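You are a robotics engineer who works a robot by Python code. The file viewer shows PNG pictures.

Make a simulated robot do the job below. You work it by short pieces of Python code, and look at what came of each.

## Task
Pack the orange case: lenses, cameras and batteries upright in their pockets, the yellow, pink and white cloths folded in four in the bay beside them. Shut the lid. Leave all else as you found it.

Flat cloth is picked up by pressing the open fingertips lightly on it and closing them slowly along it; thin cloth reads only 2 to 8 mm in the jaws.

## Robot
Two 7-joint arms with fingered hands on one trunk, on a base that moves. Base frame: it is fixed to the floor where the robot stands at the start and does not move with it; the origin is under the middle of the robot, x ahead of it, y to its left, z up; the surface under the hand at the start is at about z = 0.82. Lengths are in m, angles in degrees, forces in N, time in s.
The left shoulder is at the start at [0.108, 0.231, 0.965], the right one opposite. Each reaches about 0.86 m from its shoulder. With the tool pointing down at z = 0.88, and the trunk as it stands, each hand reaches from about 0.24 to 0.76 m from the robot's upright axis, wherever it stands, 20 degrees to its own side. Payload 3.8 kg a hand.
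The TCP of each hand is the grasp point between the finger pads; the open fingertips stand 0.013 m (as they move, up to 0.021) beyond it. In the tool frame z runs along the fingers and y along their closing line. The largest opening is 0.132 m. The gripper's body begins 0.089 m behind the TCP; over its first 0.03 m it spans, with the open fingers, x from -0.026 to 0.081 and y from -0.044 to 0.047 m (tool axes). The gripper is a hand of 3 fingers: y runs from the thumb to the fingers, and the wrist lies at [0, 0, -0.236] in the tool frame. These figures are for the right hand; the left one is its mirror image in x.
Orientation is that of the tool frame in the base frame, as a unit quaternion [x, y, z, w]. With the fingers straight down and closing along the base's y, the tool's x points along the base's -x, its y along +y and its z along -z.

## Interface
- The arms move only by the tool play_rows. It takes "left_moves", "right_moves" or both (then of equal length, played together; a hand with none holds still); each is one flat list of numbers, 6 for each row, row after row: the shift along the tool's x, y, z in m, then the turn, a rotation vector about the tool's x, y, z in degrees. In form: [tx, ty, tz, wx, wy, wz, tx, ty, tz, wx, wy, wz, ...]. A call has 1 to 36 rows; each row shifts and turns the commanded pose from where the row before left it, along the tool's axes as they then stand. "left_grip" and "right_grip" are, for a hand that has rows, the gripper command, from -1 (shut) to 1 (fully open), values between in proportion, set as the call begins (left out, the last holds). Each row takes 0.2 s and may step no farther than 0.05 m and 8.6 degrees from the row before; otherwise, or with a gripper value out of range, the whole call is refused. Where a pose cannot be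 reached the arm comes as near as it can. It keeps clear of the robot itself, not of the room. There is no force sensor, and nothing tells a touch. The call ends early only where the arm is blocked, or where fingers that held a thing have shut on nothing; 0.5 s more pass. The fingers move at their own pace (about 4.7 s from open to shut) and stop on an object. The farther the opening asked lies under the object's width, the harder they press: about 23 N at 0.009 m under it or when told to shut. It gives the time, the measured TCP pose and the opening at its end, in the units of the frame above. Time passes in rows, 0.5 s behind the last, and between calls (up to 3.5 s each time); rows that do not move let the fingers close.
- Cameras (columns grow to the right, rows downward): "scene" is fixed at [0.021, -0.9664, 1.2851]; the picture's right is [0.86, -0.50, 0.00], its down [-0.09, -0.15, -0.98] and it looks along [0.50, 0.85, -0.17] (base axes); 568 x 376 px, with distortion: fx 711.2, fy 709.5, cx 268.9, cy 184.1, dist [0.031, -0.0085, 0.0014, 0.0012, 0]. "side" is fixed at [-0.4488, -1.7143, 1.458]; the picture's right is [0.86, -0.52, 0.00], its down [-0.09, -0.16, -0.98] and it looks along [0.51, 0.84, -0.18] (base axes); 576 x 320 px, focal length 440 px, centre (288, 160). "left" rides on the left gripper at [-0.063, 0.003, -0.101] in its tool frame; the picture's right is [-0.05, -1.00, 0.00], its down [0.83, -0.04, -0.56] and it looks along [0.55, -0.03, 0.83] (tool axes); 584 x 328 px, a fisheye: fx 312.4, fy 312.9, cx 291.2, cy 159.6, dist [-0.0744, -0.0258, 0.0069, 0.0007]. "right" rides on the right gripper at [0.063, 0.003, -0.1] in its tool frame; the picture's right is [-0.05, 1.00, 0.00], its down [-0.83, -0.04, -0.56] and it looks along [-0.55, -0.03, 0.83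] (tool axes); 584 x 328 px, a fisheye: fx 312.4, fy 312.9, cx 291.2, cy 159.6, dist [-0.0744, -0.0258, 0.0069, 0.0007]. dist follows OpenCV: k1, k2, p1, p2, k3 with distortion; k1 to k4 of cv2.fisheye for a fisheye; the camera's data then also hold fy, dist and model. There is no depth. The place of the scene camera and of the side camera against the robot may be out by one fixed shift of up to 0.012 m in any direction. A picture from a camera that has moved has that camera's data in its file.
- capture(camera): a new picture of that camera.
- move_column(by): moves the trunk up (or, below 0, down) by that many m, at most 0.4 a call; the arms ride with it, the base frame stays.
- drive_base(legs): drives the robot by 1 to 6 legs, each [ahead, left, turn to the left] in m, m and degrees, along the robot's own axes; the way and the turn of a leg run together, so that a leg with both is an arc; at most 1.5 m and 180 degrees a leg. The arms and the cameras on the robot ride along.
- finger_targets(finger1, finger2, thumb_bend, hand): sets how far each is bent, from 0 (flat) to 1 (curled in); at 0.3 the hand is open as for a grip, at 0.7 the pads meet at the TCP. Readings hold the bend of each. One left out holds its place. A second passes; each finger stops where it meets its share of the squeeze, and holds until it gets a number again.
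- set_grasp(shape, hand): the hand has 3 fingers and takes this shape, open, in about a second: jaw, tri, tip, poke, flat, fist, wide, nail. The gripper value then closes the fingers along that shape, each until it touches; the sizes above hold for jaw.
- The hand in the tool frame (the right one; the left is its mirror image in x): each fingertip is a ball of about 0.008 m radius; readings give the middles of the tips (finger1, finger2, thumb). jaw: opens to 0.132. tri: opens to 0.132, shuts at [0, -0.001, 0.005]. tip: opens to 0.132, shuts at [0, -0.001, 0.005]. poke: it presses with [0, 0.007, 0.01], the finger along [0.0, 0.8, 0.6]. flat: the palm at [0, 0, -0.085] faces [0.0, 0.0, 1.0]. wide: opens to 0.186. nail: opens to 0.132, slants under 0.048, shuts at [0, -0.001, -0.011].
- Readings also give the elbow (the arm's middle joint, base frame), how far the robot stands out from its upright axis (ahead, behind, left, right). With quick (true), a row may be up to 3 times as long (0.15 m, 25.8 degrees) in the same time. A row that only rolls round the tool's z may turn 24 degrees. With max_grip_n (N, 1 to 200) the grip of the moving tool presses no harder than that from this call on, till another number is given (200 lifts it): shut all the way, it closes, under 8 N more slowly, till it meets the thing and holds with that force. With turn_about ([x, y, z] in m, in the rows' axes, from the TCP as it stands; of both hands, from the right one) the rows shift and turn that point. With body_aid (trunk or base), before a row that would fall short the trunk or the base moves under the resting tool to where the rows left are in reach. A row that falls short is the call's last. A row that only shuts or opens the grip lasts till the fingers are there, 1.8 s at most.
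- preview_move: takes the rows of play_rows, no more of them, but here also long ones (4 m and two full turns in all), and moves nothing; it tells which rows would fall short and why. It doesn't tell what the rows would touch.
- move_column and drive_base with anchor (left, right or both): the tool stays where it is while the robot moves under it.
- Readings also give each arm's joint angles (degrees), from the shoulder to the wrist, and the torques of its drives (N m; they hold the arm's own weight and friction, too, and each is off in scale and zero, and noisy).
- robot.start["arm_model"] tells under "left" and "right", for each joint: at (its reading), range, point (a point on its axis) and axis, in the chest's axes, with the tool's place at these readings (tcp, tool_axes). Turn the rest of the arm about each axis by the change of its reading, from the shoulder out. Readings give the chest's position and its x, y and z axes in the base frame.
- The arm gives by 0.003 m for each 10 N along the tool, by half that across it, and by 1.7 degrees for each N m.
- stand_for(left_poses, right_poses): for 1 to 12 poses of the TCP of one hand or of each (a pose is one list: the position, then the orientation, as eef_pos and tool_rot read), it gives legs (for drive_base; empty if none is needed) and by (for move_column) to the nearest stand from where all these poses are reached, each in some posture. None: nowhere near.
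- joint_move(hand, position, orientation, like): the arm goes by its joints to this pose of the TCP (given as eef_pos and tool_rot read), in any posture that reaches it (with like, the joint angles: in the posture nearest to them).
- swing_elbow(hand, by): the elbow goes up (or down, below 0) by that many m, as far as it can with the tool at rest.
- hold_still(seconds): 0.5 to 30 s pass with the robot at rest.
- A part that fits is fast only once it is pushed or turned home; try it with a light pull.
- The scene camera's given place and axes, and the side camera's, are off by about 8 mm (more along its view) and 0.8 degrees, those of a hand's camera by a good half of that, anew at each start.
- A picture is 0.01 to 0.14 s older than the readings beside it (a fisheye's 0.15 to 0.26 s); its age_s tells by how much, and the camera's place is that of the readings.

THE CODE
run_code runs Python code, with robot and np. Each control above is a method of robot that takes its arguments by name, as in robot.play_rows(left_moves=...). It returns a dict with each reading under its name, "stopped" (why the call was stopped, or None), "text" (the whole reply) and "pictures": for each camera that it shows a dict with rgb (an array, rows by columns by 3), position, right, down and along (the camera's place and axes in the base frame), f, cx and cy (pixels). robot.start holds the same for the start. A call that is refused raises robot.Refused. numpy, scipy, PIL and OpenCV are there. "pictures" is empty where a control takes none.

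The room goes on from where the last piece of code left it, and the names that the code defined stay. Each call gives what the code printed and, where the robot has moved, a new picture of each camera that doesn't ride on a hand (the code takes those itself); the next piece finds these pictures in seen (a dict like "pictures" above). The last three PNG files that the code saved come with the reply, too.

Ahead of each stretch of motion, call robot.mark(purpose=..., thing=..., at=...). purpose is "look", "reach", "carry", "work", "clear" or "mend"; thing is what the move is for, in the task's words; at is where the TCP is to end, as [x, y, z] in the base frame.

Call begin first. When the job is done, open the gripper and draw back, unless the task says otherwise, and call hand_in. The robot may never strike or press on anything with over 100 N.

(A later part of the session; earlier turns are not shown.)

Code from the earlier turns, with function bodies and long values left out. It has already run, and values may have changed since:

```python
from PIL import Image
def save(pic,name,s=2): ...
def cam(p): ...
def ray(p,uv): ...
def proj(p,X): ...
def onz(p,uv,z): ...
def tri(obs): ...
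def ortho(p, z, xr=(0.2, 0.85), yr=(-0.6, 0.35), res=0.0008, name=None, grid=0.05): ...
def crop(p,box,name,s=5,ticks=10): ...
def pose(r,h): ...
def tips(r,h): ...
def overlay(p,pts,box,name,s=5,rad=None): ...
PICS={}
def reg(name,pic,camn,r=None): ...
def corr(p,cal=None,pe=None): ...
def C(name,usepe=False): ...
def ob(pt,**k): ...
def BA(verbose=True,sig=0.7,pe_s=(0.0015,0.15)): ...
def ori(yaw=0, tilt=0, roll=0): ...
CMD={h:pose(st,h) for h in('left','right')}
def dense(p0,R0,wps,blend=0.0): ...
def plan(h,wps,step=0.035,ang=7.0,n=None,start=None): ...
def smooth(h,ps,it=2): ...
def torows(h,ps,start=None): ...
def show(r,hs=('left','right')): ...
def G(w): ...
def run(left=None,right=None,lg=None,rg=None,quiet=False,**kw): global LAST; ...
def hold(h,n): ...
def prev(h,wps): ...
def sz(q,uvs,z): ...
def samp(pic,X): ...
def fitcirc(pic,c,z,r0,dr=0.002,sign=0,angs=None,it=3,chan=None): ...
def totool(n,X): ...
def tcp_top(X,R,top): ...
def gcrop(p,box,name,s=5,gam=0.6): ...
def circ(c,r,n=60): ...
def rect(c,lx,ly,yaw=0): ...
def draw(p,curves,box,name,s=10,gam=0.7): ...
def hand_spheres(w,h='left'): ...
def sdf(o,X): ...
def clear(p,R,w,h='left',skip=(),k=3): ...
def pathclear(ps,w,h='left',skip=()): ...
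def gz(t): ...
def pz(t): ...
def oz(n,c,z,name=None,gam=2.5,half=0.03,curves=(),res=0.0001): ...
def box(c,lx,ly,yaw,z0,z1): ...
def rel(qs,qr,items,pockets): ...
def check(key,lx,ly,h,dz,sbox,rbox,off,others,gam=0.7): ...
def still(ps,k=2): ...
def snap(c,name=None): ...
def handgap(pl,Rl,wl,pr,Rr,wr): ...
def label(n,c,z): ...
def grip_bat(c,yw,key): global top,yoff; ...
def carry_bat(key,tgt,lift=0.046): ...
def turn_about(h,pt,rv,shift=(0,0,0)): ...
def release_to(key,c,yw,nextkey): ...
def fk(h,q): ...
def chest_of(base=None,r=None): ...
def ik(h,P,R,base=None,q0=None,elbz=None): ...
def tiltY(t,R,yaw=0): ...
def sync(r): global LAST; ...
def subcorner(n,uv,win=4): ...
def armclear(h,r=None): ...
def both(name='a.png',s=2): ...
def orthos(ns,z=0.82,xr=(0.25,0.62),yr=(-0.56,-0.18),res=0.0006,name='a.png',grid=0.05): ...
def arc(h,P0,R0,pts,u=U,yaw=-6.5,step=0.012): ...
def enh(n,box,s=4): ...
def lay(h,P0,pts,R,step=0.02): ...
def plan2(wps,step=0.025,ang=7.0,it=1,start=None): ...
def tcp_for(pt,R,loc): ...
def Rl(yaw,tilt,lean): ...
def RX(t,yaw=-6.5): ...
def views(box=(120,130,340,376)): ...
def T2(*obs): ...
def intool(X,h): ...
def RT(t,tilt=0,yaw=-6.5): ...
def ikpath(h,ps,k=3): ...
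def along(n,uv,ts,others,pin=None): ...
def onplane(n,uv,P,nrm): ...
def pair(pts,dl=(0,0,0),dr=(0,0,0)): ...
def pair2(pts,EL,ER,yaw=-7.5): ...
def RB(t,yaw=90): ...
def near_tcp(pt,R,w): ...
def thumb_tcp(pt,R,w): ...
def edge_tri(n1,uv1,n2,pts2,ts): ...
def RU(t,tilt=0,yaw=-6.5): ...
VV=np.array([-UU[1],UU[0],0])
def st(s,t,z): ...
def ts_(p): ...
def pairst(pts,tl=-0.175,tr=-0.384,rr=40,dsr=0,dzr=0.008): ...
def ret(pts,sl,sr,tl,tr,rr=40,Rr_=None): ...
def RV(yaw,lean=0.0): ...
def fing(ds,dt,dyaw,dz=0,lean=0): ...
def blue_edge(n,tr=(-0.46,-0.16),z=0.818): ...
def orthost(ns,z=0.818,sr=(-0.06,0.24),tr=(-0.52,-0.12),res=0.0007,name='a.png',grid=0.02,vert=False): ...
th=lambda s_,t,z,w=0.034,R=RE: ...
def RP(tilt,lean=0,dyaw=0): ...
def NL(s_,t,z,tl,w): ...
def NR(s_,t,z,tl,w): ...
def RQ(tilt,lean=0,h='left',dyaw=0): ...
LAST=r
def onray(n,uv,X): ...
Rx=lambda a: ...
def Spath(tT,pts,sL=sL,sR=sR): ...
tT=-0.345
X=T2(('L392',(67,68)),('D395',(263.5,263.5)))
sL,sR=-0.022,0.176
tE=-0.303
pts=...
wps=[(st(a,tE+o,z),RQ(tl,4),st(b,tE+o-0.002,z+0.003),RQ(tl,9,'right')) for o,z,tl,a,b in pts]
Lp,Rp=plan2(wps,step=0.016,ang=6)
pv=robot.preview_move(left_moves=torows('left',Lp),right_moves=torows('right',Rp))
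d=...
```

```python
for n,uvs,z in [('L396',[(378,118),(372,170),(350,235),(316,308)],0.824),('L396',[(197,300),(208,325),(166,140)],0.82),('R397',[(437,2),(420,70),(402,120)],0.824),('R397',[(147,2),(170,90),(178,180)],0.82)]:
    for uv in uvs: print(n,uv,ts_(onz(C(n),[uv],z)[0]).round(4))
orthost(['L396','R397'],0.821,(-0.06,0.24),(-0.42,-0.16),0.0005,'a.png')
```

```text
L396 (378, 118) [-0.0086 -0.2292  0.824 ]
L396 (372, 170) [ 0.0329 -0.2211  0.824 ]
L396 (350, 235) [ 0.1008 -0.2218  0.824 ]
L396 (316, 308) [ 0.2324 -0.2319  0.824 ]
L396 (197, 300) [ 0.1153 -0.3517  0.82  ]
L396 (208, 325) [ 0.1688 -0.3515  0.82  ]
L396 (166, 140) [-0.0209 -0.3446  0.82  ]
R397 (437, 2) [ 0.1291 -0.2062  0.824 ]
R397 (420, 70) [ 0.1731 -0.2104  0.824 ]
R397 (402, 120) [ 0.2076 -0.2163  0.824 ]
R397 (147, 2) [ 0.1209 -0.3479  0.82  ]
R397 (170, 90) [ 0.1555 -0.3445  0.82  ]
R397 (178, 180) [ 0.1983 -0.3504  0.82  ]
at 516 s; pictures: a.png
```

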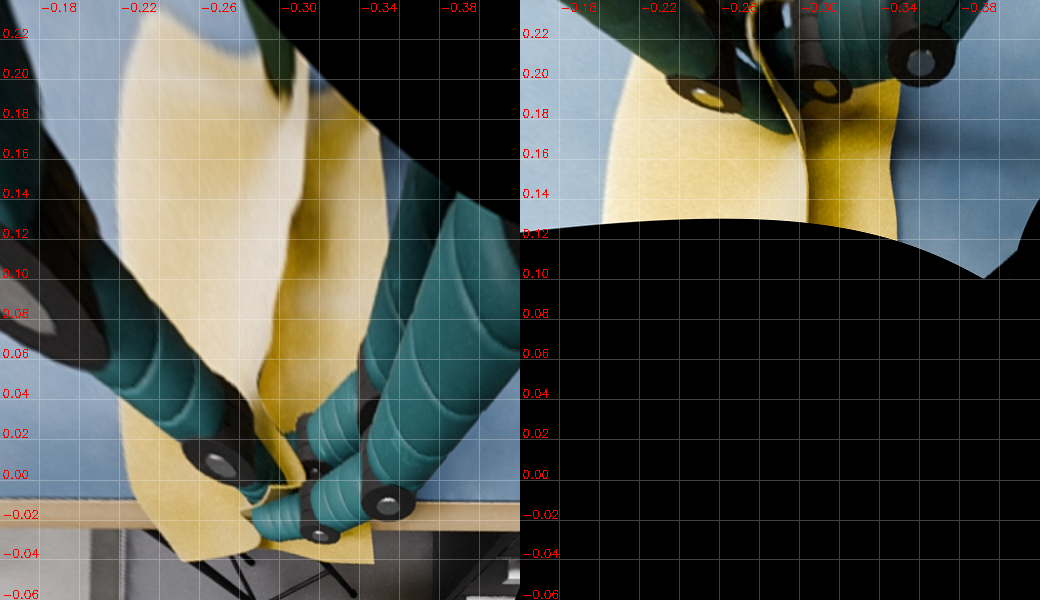

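```python
def rel(o,dz,tl,ds=0): return (st(sL+ds,tE+o,0.843+dz),RQ(tl,4),st(sR+ds,tE-0.002+o,0.846+dz),RQ(tl,9,'right'))
wps=[rel(-0.012,0.004,30)+(0.008,),rel(-0.03,0.012,30)+(0.011,),rel(-0.05,0.035,28)+(0.017,)]
RpR=tiltY(10,ori(83.5),-6.5)
wps+=[(st(-0.03,-0.335,0.925),RQ(16,8,'left',-8),st(0.16,-0.395,0.95),RQ(20,9,'right',8),0.03),
      (st(-0.04,-0.30,0.95),RQ(2,14,'left',-22),st(0.13,-0.44,1.0),RQ(10,9,'right',24),0.03)]
Lp,Rp=plan2(wps,ang=7.5)
print(len(Lp),[round(handgap(a,A,0.024,b,B,0.024),3) for (a,A),(b,B) in zip(Lp,Rp)],pathclear(Rp,0.024,'right'),pathclear(Lp,0.024,'left'))
Lp=hold('left',4)+Lp; Rp=hold('right',4)+Rp
pv=robot.preview_move(left_moves=torows('left',Lp),right_moves=torows('right',Rp)); print(pv['text'][:100])
print(ik('right',st(0.05,-0.47,1.0),RpR))
```

```text
12 [0.041, 0.041, 0.041, 0.041, 0.041, 0.04, 0.044, 0.053, 0.066, 0.089, 0.114, 0.125] [('table', 8.7), ('chest', 49.0), ('shelf', 86.0), ('stamp', 105.4)] [('table', 10.8), ('chest', 127.3), ('tray', 186.2), ('stamp', 231.6)]
every row is in reach
left fingertips at the last pose, as now bent (base frame): [[0.244, -0.329, 0
(array([ 114.,   75.,  -66.,  110.,   98.,  -94., -118.]), 0.0, array([ 0.097, -0.732,  1.178]))
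at 517 s; pictures: scene, side
```

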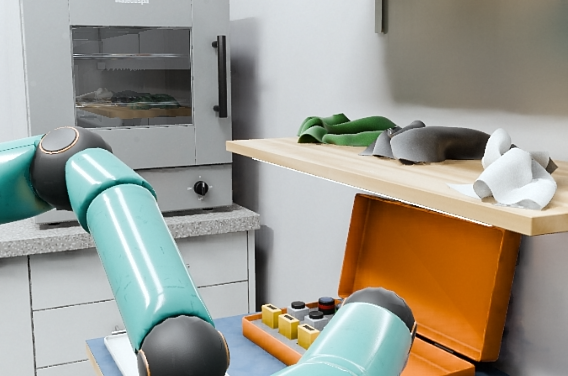

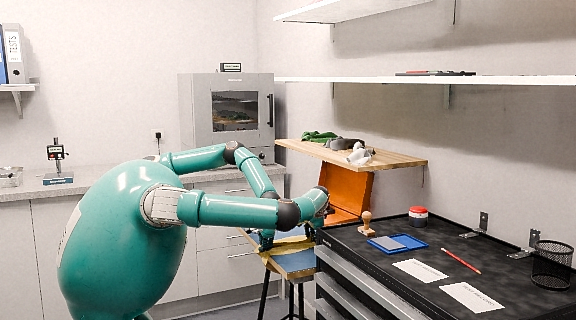

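```python
robot.mark(purpose='clear',thing='yellow cloth',at=list(map(float,Lp[-1][0])))
r=run(left=still(Lp,1),right=still(Rp,1),lg=G(0.024),rg=G(0.024))
nl,nr=both(); d=snap('side'); Image.fromarray(crop(PICS[d],(235,195,330,280),None,10)).save('b.png')
orthost([nl,nr],0.822,(-0.06,0.24),(-0.42,-0.16),0.0005,'c.png')
```

```text
left pos [ 0.2548 -0.3317  0.9509] err mm [ 0.4 -0.8  0.9] deg 0.3 w 0.0243 bend [0.62, 0.63, 0.63] elb [0.2491, -0.049, 1.2591] q [141.0, 38.1, -91.9, 112.2, 100.6, -76.9, -8.9]
right pos [ 0.4082 -0.4898  1.0012] err mm [ 0.8 -0.5  1.2] deg 0.3 w 0.025 bend [0.63, 0.62, 0.62] elb [0.1331, -0.7021, 1.17] q [115.6, 66.4, -68.8, 89.2, 101.0, -87.1, -65.4]
t 521.6 stopped None chest [-0.1118, -0.2469, 1.0918] base [-0.1494, -0.2435, -7.7]
pic L399
pic R400
pic D401
at 522 s; pictures: scene, side, a.png, b.png, c.png
```

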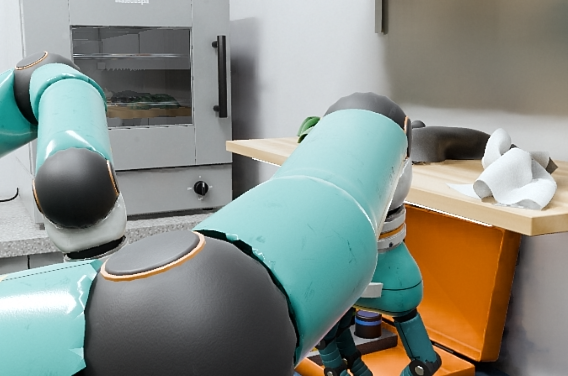

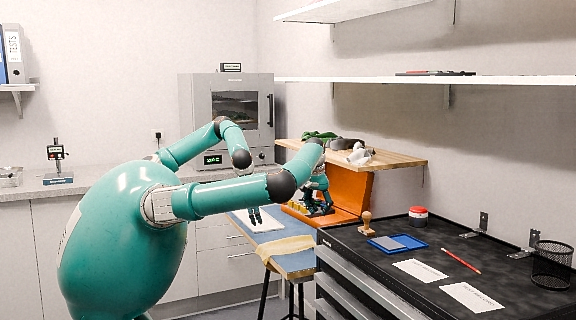

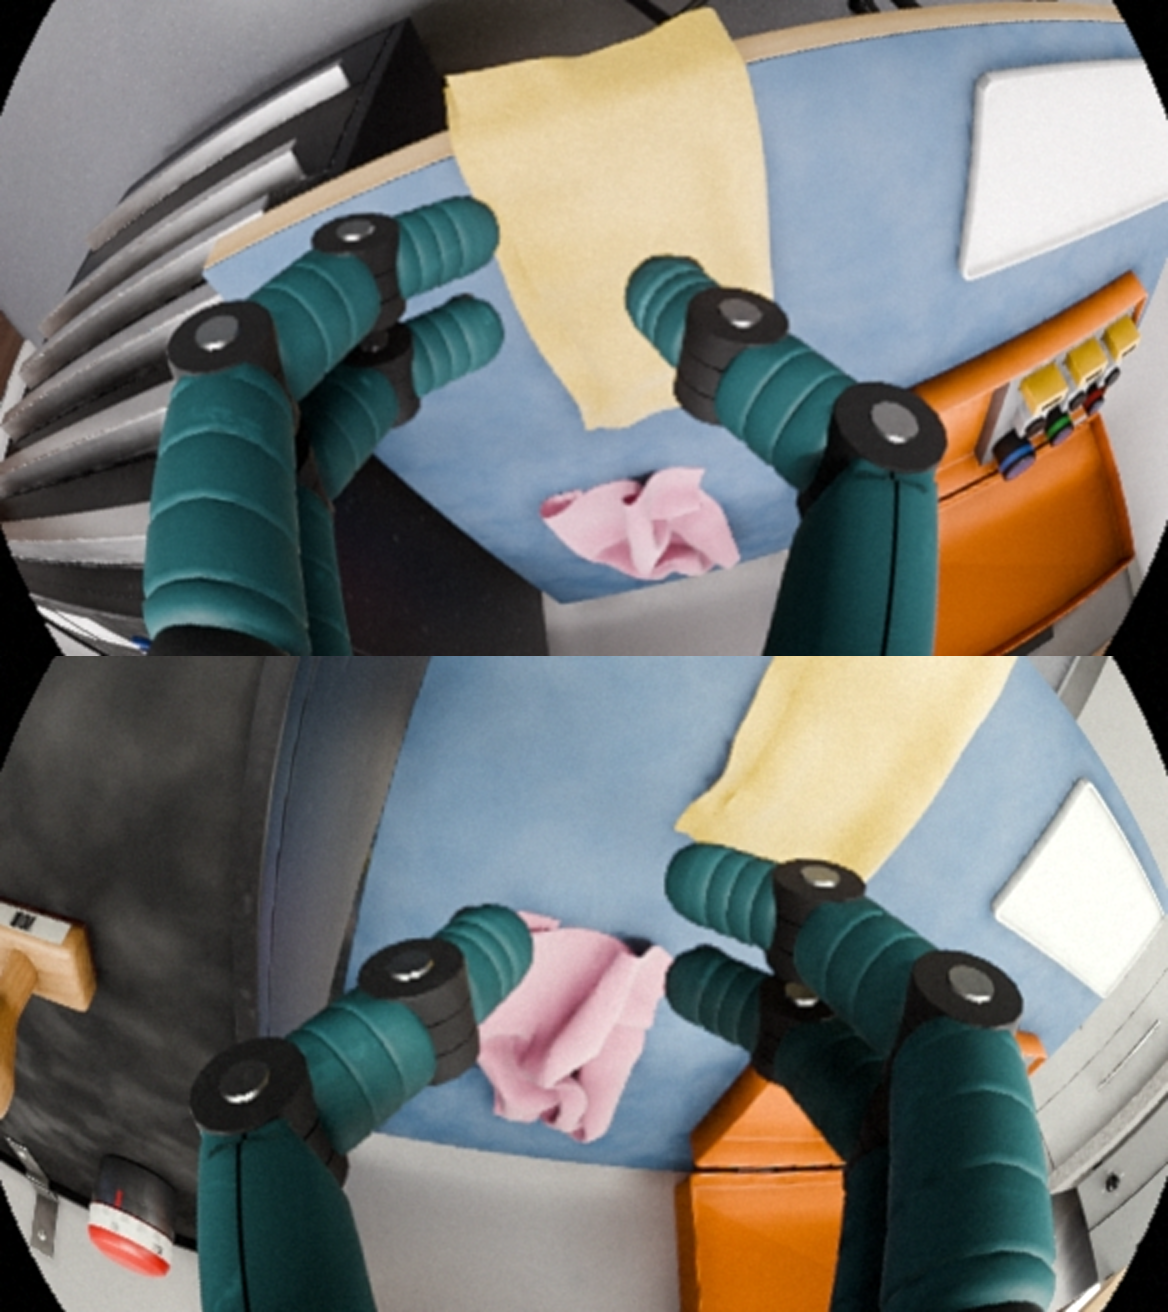

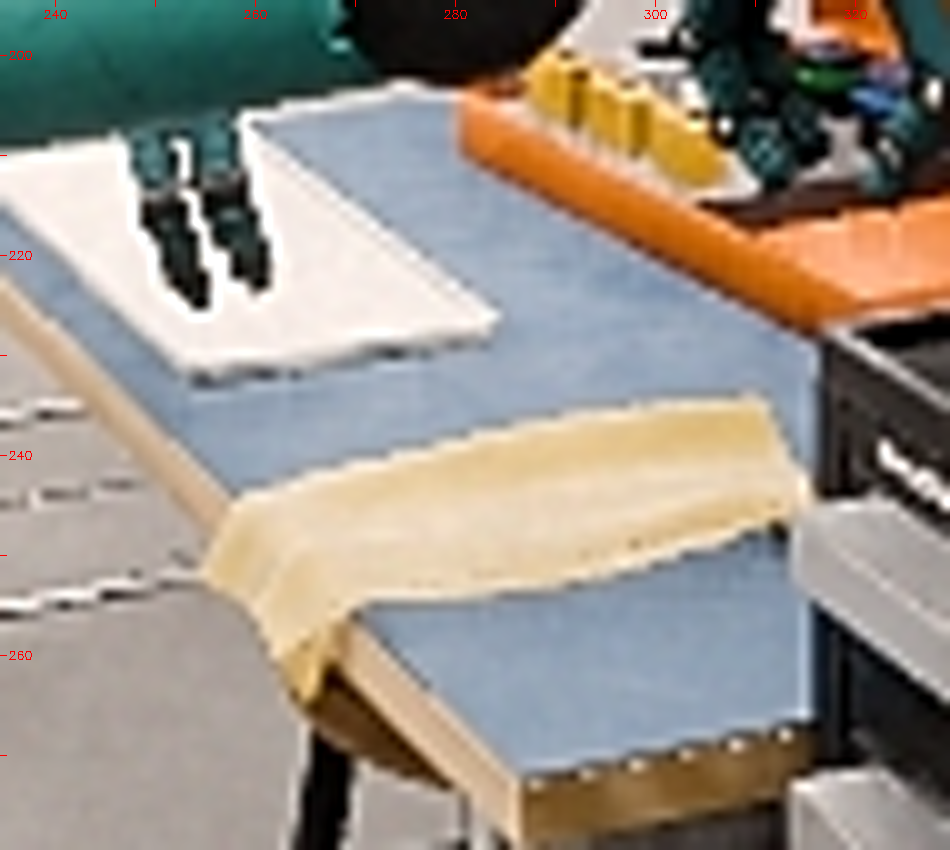

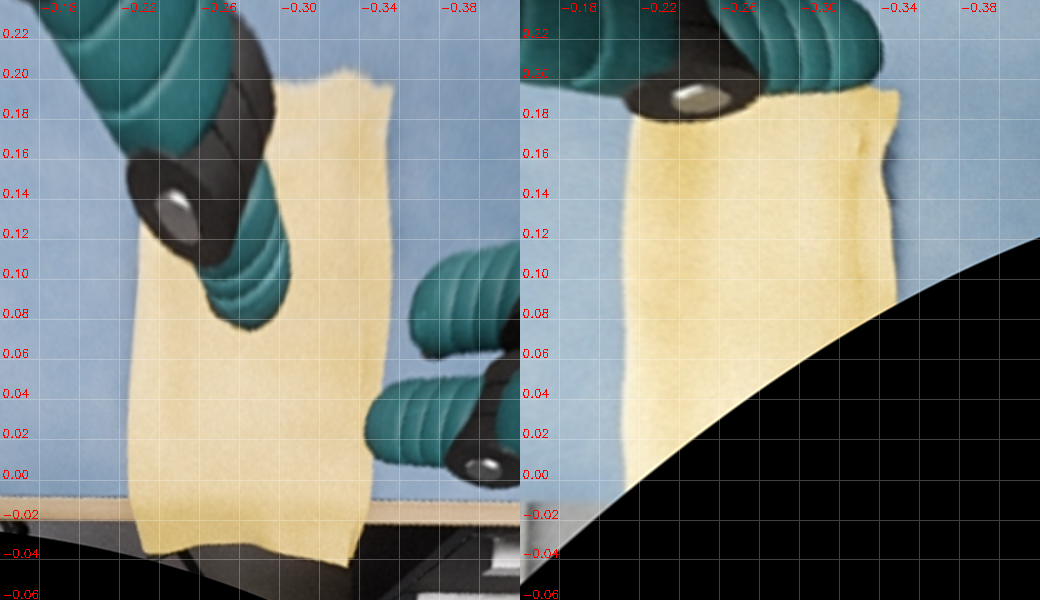

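```python
a=enh('L399',(205,0,400,225),5); b=enh('R400',(325,0,520,125),5)
Image.fromarray(a).save('a.png'); Image.fromarray(b).save('b.png')
```

```text
at 522 s; pictures: a.png, b.png
```

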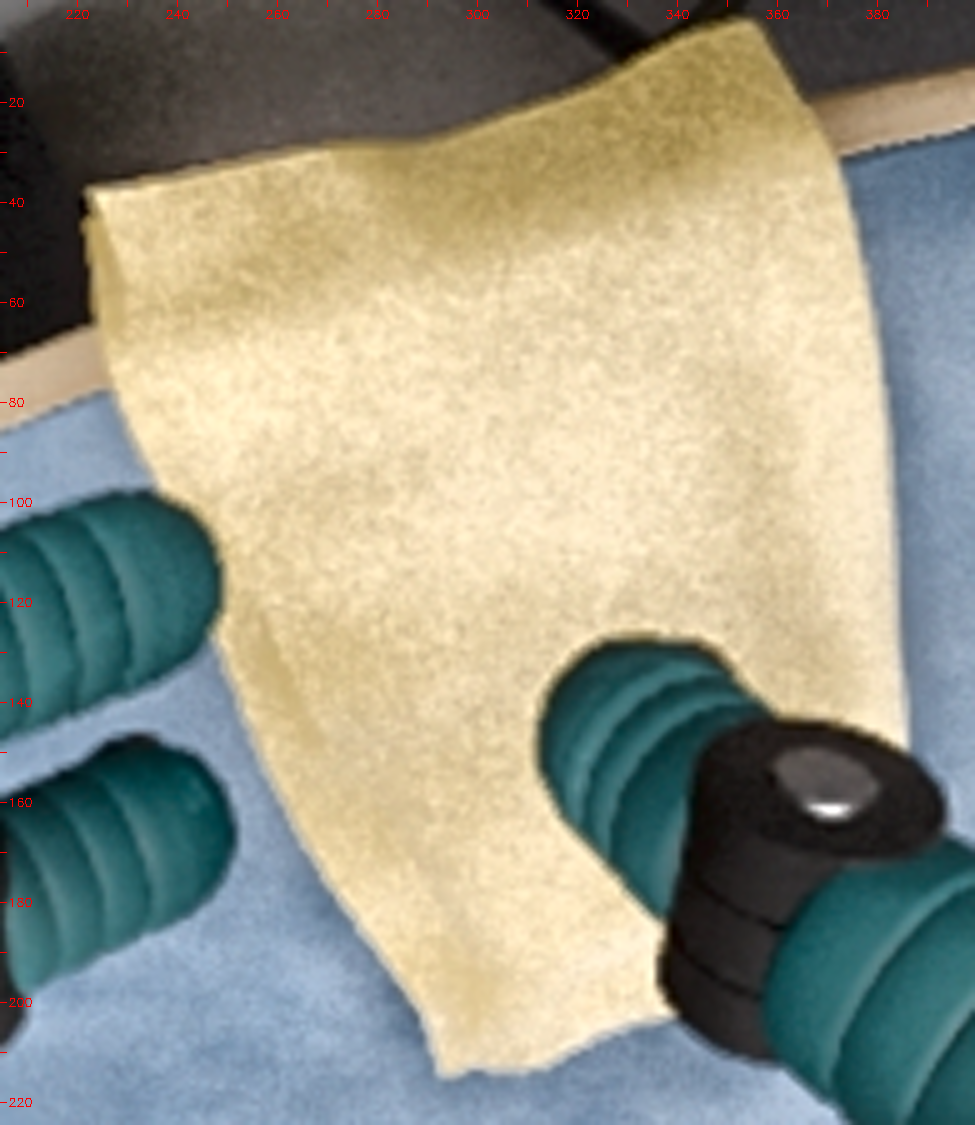

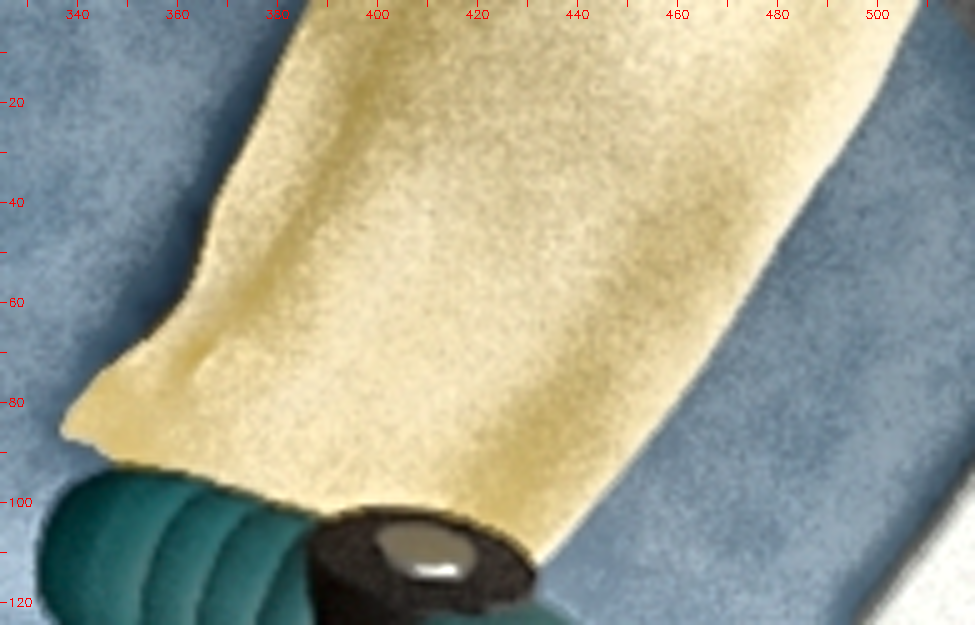

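```python
Dedge=[(255,252.5),(259.5,255),(261,259),(264.5,264)]
for uv in [(353,3),(325,17),(295,27),(270,29),(245,33),(222,37)]:
    X=edge_tri('L399',uv,'D401',Dedge,np.arange(0.15,0.35,0.001)); print('   ',ts_(X).round(4))
tg=-0.284
w=0.085
wps=[NL(-0.075,tg,0.86,30,w)+(0.03,),NL(-0.060,tg,0.79,38,w)+(0.025,),NL(-0.050,tg,0.768,40,w)+(0.015,),NL(-0.014,tg,0.770,40,w)+(0.013,),NL(-0.018,tg,0.786,38,w)+(0.009,)]
Lp=plan('left',wps,ang=7.8)
Rp=plan('right',[(st(0.10,-0.49,1.03),RQ(10,9,'right',24))],step=0.012)
print(len(Lp),len(Rp),pathclear(Lp,w,'left'),pathclear(Rp,0.024,'right'))
for p,R in Lp: print(ts_(p).round(3),ts_(p+R.apply([0,w/2+0.008,0.005])).round(3),ts_(p+R.apply([0,-w/2-0.008,0.005])).round(3))
pv=robot.preview_move(left_moves=torows('left',Lp)); print(pv['text'][:200])
```

```text
(353, 3) [ 0.2793 -0.2597  0.7876] px 0.0 [255. 253.]
    [-0.0233 -0.2264  0.7876]
(325, 17) [ 0.2876 -0.2869  0.7751] px 0.0 [260. 258.]
    [-0.012  -0.2525  0.7751]
(295, 27) [ 0.2913 -0.3163  0.7604] px 0.6 [265. 264.]
    [-0.005  -0.2813  0.7604]
(270, 29) [ 0.2784 -0.3368  0.7702] px 0.1 [265. 264.]
    [-0.0154 -0.3031  0.7702]
(245, 33) [ 0.2666 -0.356   0.7822] px 0.0 [264. 263.]
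    [-0.025  -0.3235  0.7822]
(222, 37) [ 0.2556 -0.3717  0.7944] px 0.0 [263. 262.]
    [-0.0342 -0.3404  0.7944]
19 6 [('table', 7.7), ('tray', 122.4), ('chest', 215.9), ('wallF', 223.0)] [('chest', 50.0), ('stamp', 90.8), ('shelf', 102.7), ('table', 173.2)]
[-0.039 -0.298  0.943] [-0.061 -0.342  0.93 ] [-0.015 -0.254  0.947]
[-0.039 -0.296  0.937] [-0.066 -0.336  0.92 ] [-0.009 -0.256  0.943]
[-0.038 -0.295  0.93 ] [-0.069 -0.33   0.911] [-0.004 -0.258  0.939]
[-0.037 -0.293  0.923] [-0.072 -0.323  0.902] [ 0.001 -0.262  0.935]
[-0.036 -0.291  0.916] [-0.074 -0.316  0.893] [ 0.005 -0.266  0.93 ]
[-0.036 -0.289  0.91 ] [-0.076 -0.308  0.885] [ 0.008 -0.27   0.926]
[-0.035 -0.288  0.903] [-0.076 -0.3    0.876] [ 0.01  -0.274  0.921]
[-0.034 -0.286  0.896] [-0.076 -0.292  0.868] [ 0.012 -0.279  0.916]
[-0.034 -0.284  0.89 ] [-0.075 -0.284  0.86 ] [ 0.012 -0.284  0.91 ]
[-0.03  -0.284  0.868] [-0.07  -0.284  0.837] [ 0.015 -0.284  0.891]
[-0.027 -0.284  0.846] [-0.065 -0.284  0.813] [ 0.017 -0.284  0.872]
[-0.023 -0.284  0.825] [-0.06  -0.284  0.79 ] [ 0.02  -0.284  0.852]
[-0.019 -0.284  0.815] [-0.055 -0.284  0.779] [ 0.024 -0.284  0.843]
[-0.014 -0.284  0.804] [-0.05  -0.284  0.768] [ 0.027 -0.284  0.833]
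[-0.002 -0.284  0.805] [-0.038 -0.284  0.769] [ 0.039 -0.284  0.834]
[ 0.01  -0.284  0.806] [-0.026 -0.284  0.769] [ 0.051 -0.284  0.834]
[ 0.022 -0.284  0.806] [-0.014 -0.284  0.77 ] [ 0.063 -0.284  0.835]
[ 0.02  -0.284  0.814] [-0.016 -0.284  0.778] [ 0.062 -0.284  0.842]
[ 0.019 -0.284  0.821] [-0.018 -0.284  0.786] [ 0.062 -0.284  0.848]
every row is in reach
left fingertips at the last pose, as now bent (base frame): [[0.303, -0.309, 0.805], [0.301, -0.333, 0.805], [0.334, -0.324, 0.831]]
at 522 s; pictures: scene, side
```

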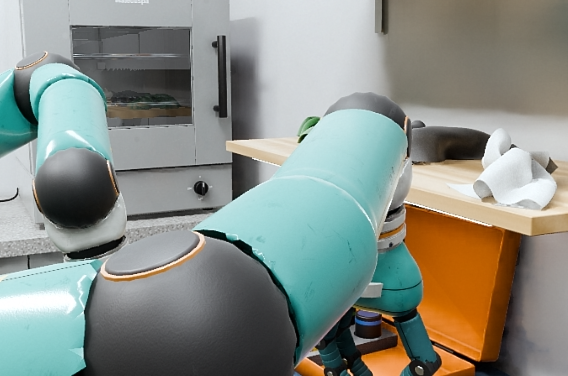

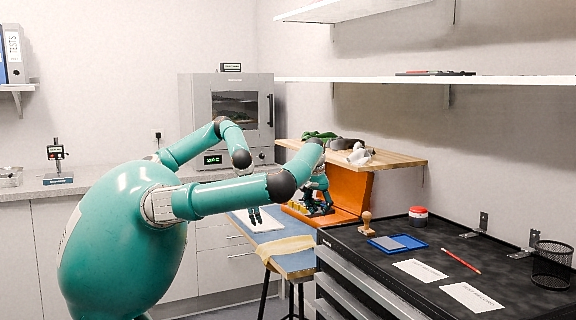

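```python
robot.mark(purpose='reach',thing='yellow cloth',at=list(map(float,Lp[-1][0])))
r=run(left=still(Lp[:-2],1),right=Rp,lg=G(0.085))
nl=snap('left'); d=snap('side'); Image.fromarray(crop(PICS[d],(225,205,320,290),None,10)).save('b.png')
Image.fromarray(crop(PICS[nl],(60,0,520,260),None,3)).save('a.png')
```

```text
left pos [ 0.3181 -0.3222  0.8067] err mm [ 0.8 -0.2  0.4] deg 0.2 w 0.0843 bend [0.44, 0.45, 0.45] elb [0.2681, -0.104, 1.1838] q [131.3, 25.8, -114.2, 118.6, 52.1, -73.9, -44.3]
right pos [ 0.3729 -0.536   1.0308] err mm [ 0.9 -0.4  0.8] deg 0.3 w 0.025 bend [0.63, 0.62, 0.62] elb [0.093, -0.735, 1.181] q [115.3, 75.6, -65.7, 94.4, 104.5, -90.5, -68.1]
t 525.7 stopped None chest [-0.1119, -0.2469, 1.0925] base [-0.1494, -0.2435, -7.7]
pic L402
pic D403
at 526 s; pictures: scene, side, b.png, a.png
```

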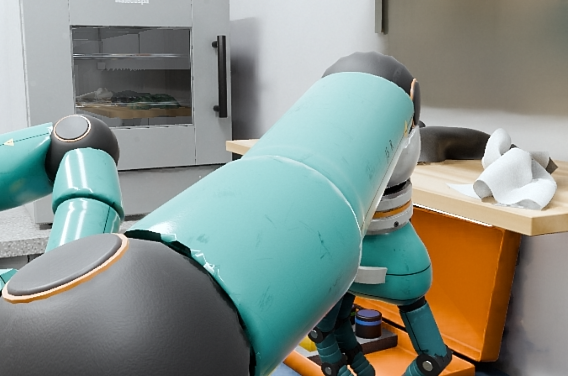

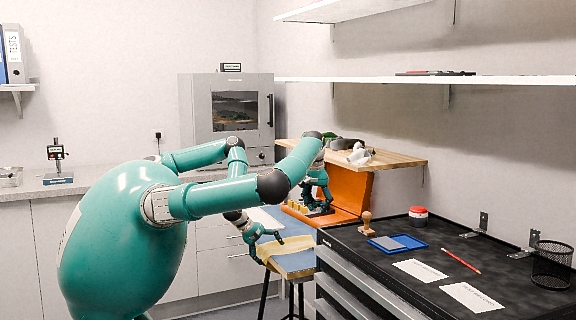

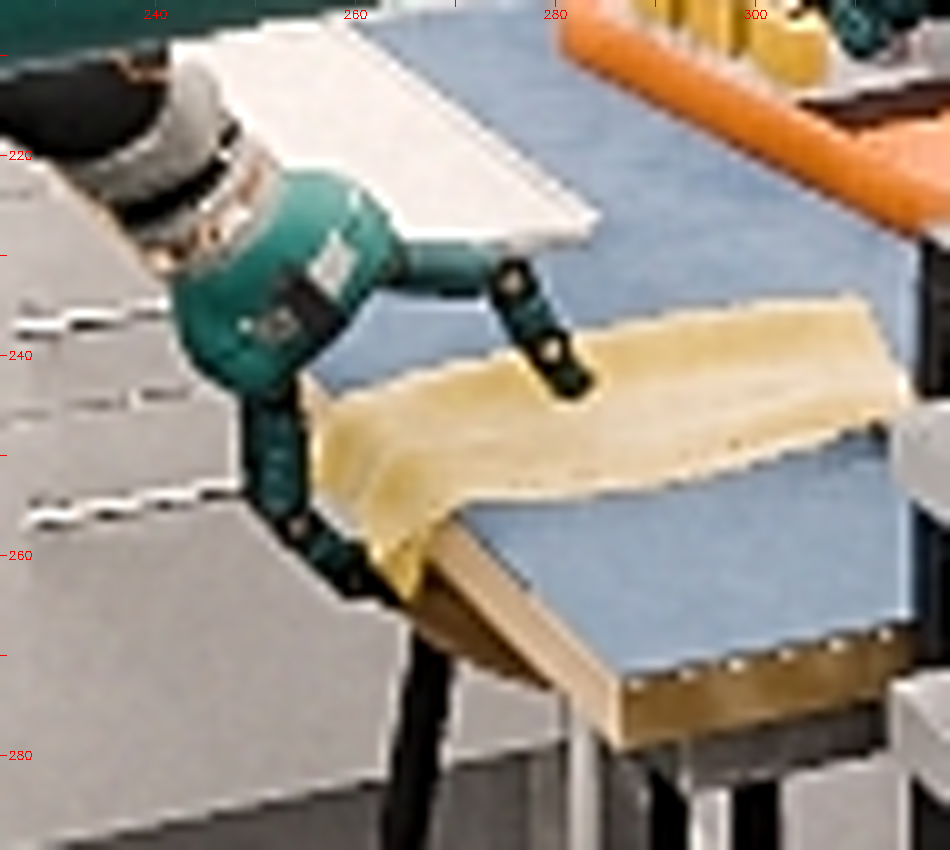

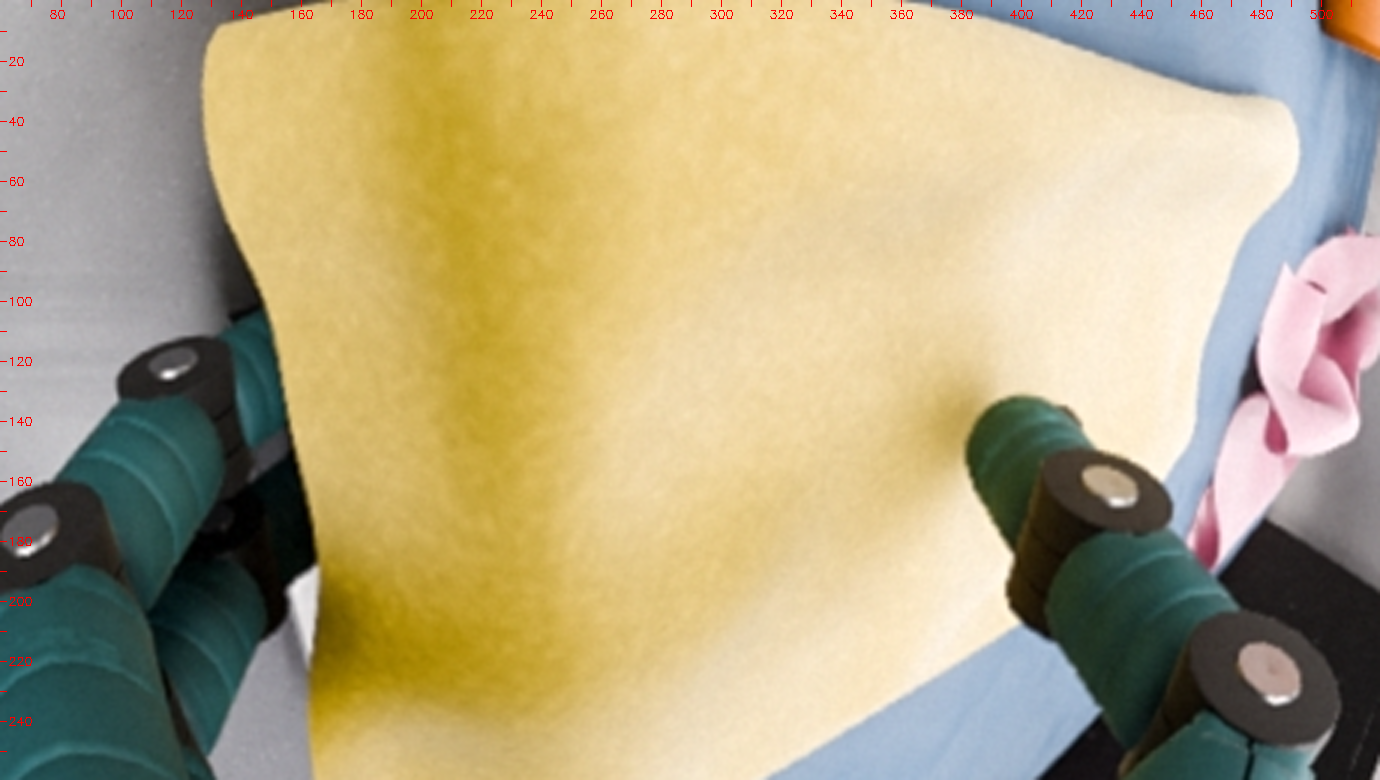

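```python
E399=[(353,3),(340,8),(325,17),(310,23),(295,27),(270,29),(245,33),(222,37)]
for uv in [(128,30),(135,70),(150,103),(157,140),(165,185),(163,240)]:
    X=edge_tri('L402',uv,'L399',E399,np.arange(0.06,0.25,0.0005)); print('   ',ts_(X).round(4))
print([ts_(p).round(4) for p in tips(LAST,'left')])
```

```text
(128, 30) [ 0.2737 -0.2633  0.8012] px 0.1 [351.   4.]
    [-0.0285 -0.2307  0.8012]
(135, 70) [ 0.273  -0.2749  0.8035] px 0.1 [339.   8.]
    [-0.0278 -0.2422  0.8035]
(150, 103) [ 0.2749 -0.286   0.8039] px 0.1 [328.  15.]
    [-0.0247 -0.253   0.8039]
(157, 140) [ 0.2728 -0.2947  0.8101] px 0.0 [318.  20.]
    [-0.0258 -0.262   0.8101]
(165, 185) [ 0.2699 -0.3065  0.815 ] px 0.0 [304.  25.]
    [-0.0274 -0.2739  0.815 ]
(163, 240) [ 0.2614 -0.3039  0.8361] px 0.0 [307.  24.]
    [-0.0361 -0.2723  0.8361]
[array([-0.0135, -0.2718,  0.7709]), array([-0.0126, -0.296 ,  0.771 ]), array([ 0.0645, -0.2838,  0.8351])]
at 526 s; pictures: none, as the robot has not moved
```

```python
def scoop(tg,w0=0.0843,send=-0.018,z0=0.771,tl0=40,tl1=30):
    I=[-1,0,1,2,3,5,10,11,12,13,14]
    Z=[z0,z0+0.008,0.787,0.793,0.798,0.805,0.8205,0.8238,0.8265,0.828,0.8285]
    S_=[-0.014,-0.016,-0.019,-0.0205,-0.0215,-0.0218,-0.0218,-0.021,(send-0.021)/2,send,send]
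    out=[]
    for i in range(15):
        w=max(0,w0-0.0056*(i+.5)); tl=tl0+(tl1-tl0)*(i+1)/15
        out.append(NL(np.interp(i,I,S_),tg,np.interp(i,I,Z),tl,w))
    return out
Lp=scoop(tg)
robot.mark(purpose='reach',thing='yellow cloth',at=list(map(float,Lp[-1][0])))
r=run(left=still(Lp,2),lg=-1)
nl=snap('left'); d=snap('side'); Image.fromarray(crop(PICS[d],(225,205,320,290),None,10)).save('b.png')
Image.fromarray(crop(PICS[nl],(120,0,520,328),None,3)).save('a.png')
```

```text
left pos [ 0.2846 -0.3183  0.8378] err mm [ 0.8 -0.1  0.2] deg 0.1 w 0.0 bend [0.71, 0.71, 0.7] elb [0.263, -0.0819, 1.2169] q [135.4, 30.9, -108.6, 121.8, 66.2, -69.5, -51.9]
t 529.5 stopped None chest [-0.112, -0.2469, 1.0928] base [-0.1494, -0.2435, -7.7]
pic L404
pic D405
at 530 s; pictures: scene, side, b.png, a.png
```

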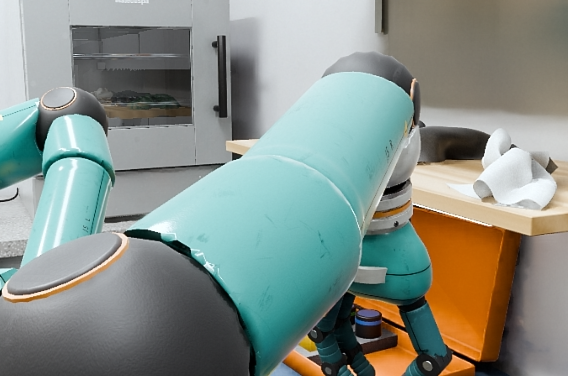

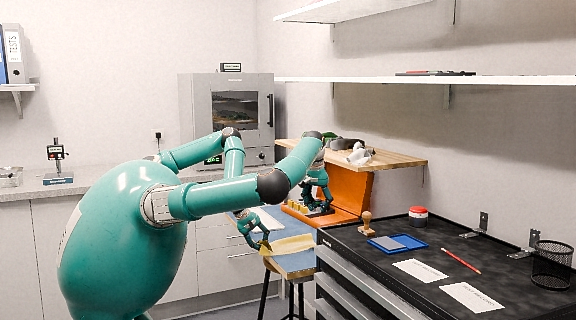

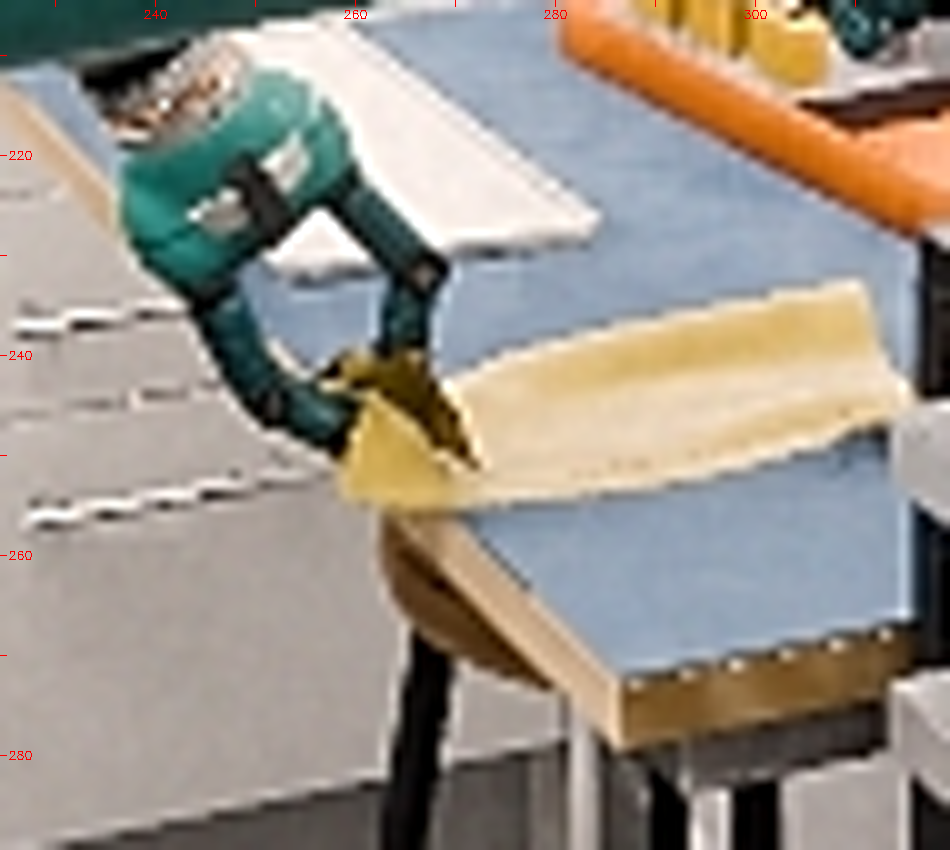

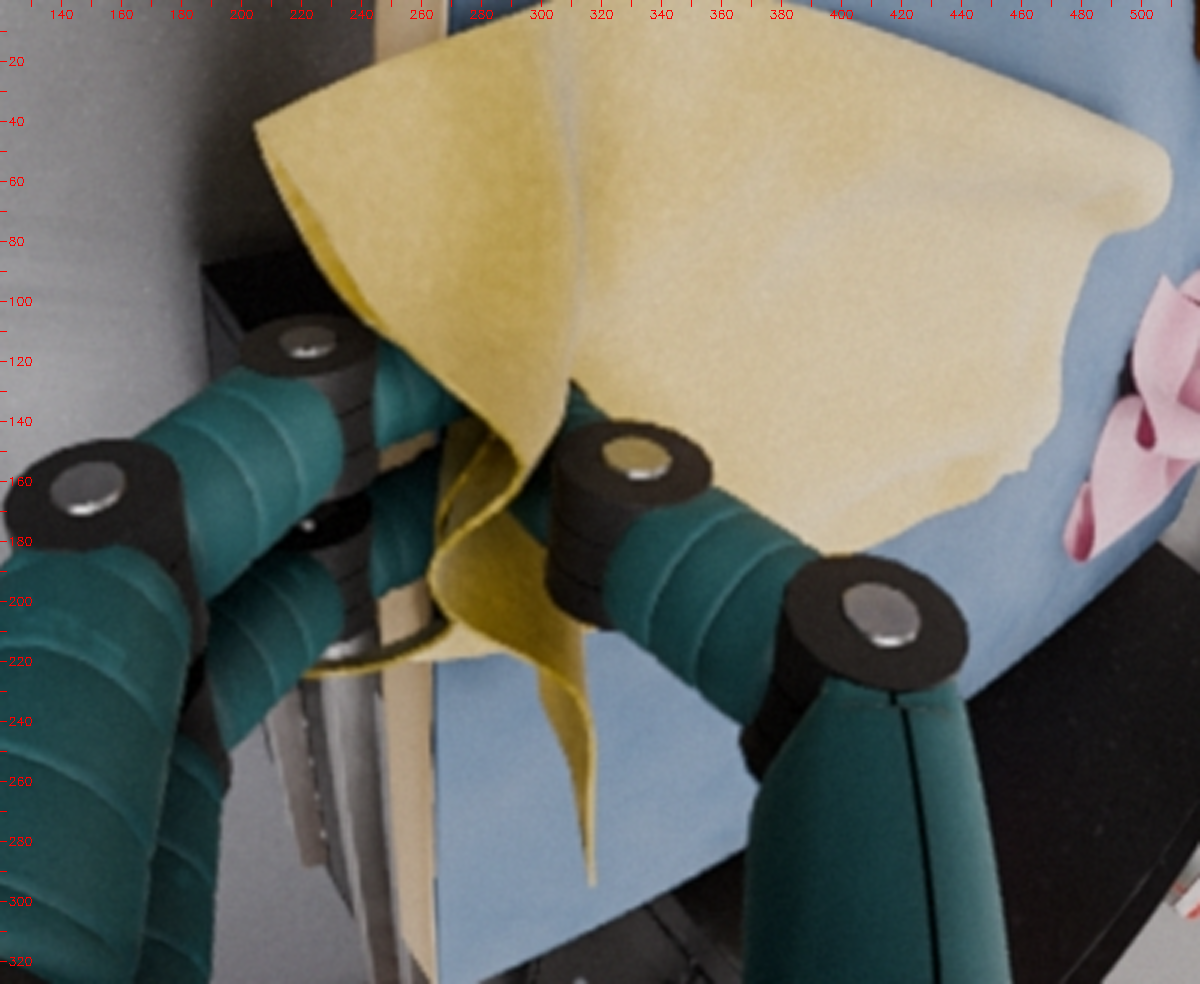

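```python
def RE(tl,dy=0): return tiltY(tl,ori(83.5+dy),-6.5)
wps=[(st(-0.008,tg,0.87),RE(27),0.016),(st(-0.012,tg,0.97),RE(18),0.028),(st(-0.028,tg,1.025),RE(12),0.022),(st(-0.04,tg,1.05),RE(10),0.012)]
Lp=plan('left',wps)
print(len(Lp),min(handgap(p,R,0,*CMD['right'],0.024) for p,R in Lp))
pv=robot.preview_move(left_moves=torows('left',Lp)); print(pv['text'][:60])
if pv['text'].startswith('every row'):
    robot.mark(purpose='work',thing='yellow cloth',at=list(map(float,Lp[-1][0])))
    r=run(left=still(Lp,2),lg=-1)
    nl=snap('left'); d=snap('side'); Image.fromarray(crop(PICS[d],(225,180,320,275),None,10)).save('b.png')
    Image.fromarray(crop(PICS[nl],(120,0,520,328),None,3)).save('a.png')
```

```text
13 0.14555506047735076
every row is in reach
left fingertips at the last pose, as n
left pos [ 0.2574 -0.3155  1.0505] err mm [ 1.2 -0.5  0.5] deg 0.3 w 0.0 bend [0.71, 0.71, 0.7] elb [0.2199, -0.0139, 1.3078] q [149.6, 45.3, -89.4, 105.9, 116.1, -82.0, -89.9]
t 533.1 stopped None chest [-0.1124, -0.2469, 1.0934] base [-0.1494, -0.2435, -7.7]
pic L406
pic D407
at 534 s; pictures: scene, side, b.png, a.png
```

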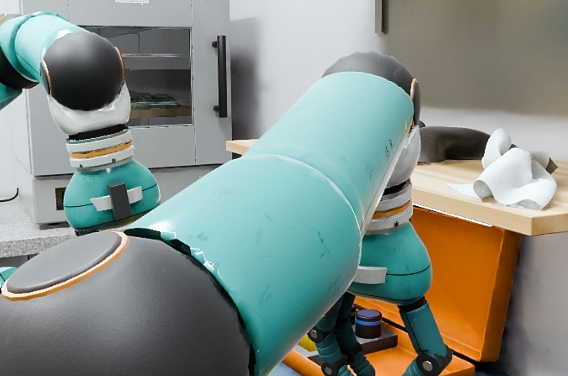

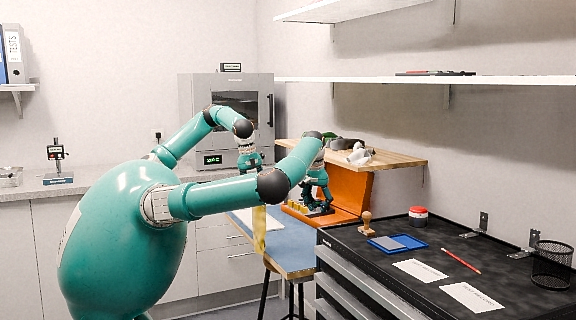

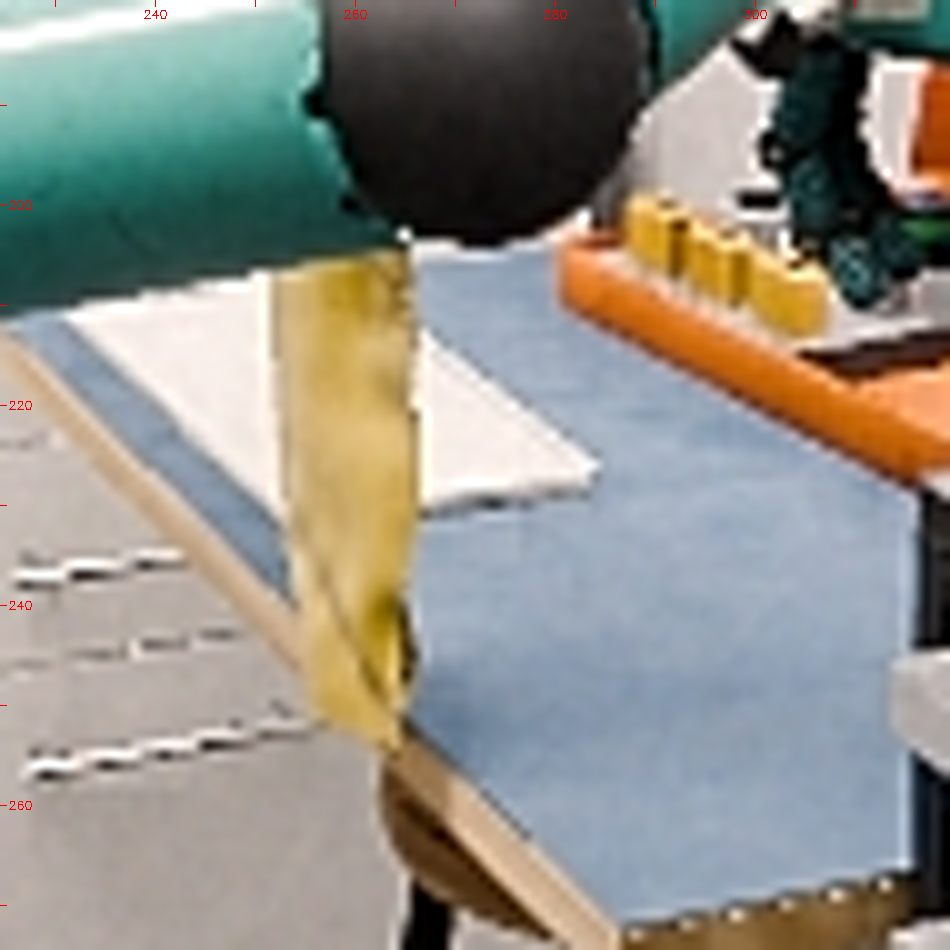

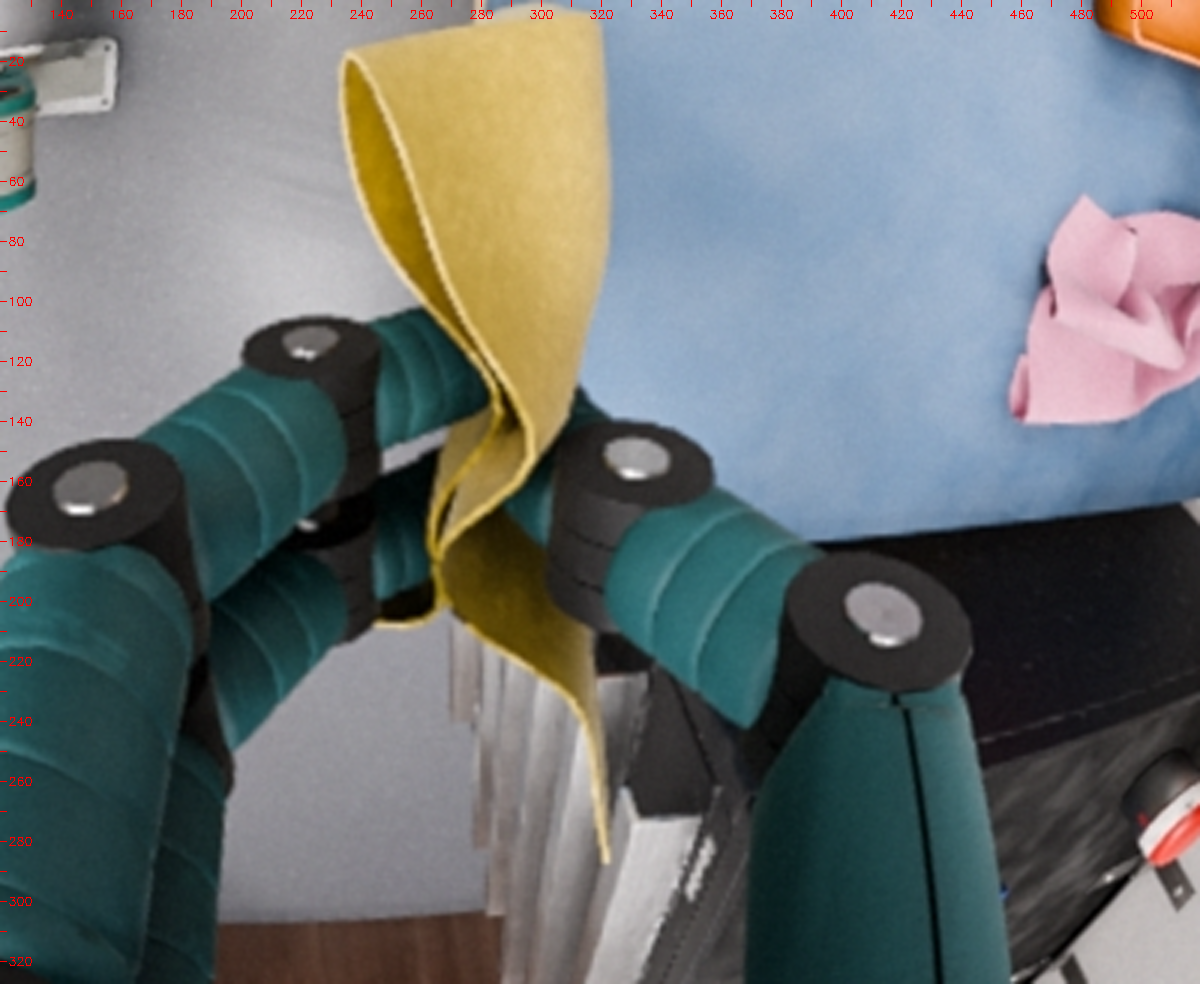

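```python
def sidept(n,uv,t):
    o,d_=ray(C(n),uv); d_=d_[0]; k=((st(0,t,1)-o)@VV)/(d_@VV); return ts_(o+k*d_).round(4)
for uv,t in [((263.5,254.5),-0.34),((265.3,250),-0.34),((266,245),-0.33),((256,251),-0.225),((256,251),-0.28),((254,240),-0.225),((251.5,210),-0.225),((266,222),-0.34)]: print(uv,sidept('D407',uv,t))
for t in (-0.225,-0.284,-0.34): print(t,proj(C('D407'),st(-0.009,t,0.818)).round(1))
s=snap('scene'); d=snap('side')
Image.fromarray(enh(d,(240,200,280,265),16)).save('b.png')
```

```text
(263.5, 254.5) [-0.0335 -0.34    0.825 ]
(265.3, 250) [-0.0263 -0.34    0.8411]
(266, 245) [-0.0193 -0.33    0.8555]
(256, 251) [-0.0198 -0.225   0.7932]
(256, 251) [-0.0401 -0.28    0.8172]
(254, 240) [-0.0273 -0.225   0.8396]
(251.5, 210) [-0.0354 -0.225   0.9614]
(266, 222) [-0.0223 -0.34    0.947 ]
-0.225 [[258.5 244.6]]
-0.284 [[264.1 249.8]]
-0.34 [[269.7 255.2]]
pic S408
pic D409
at 536 s; pictures: b.png
```

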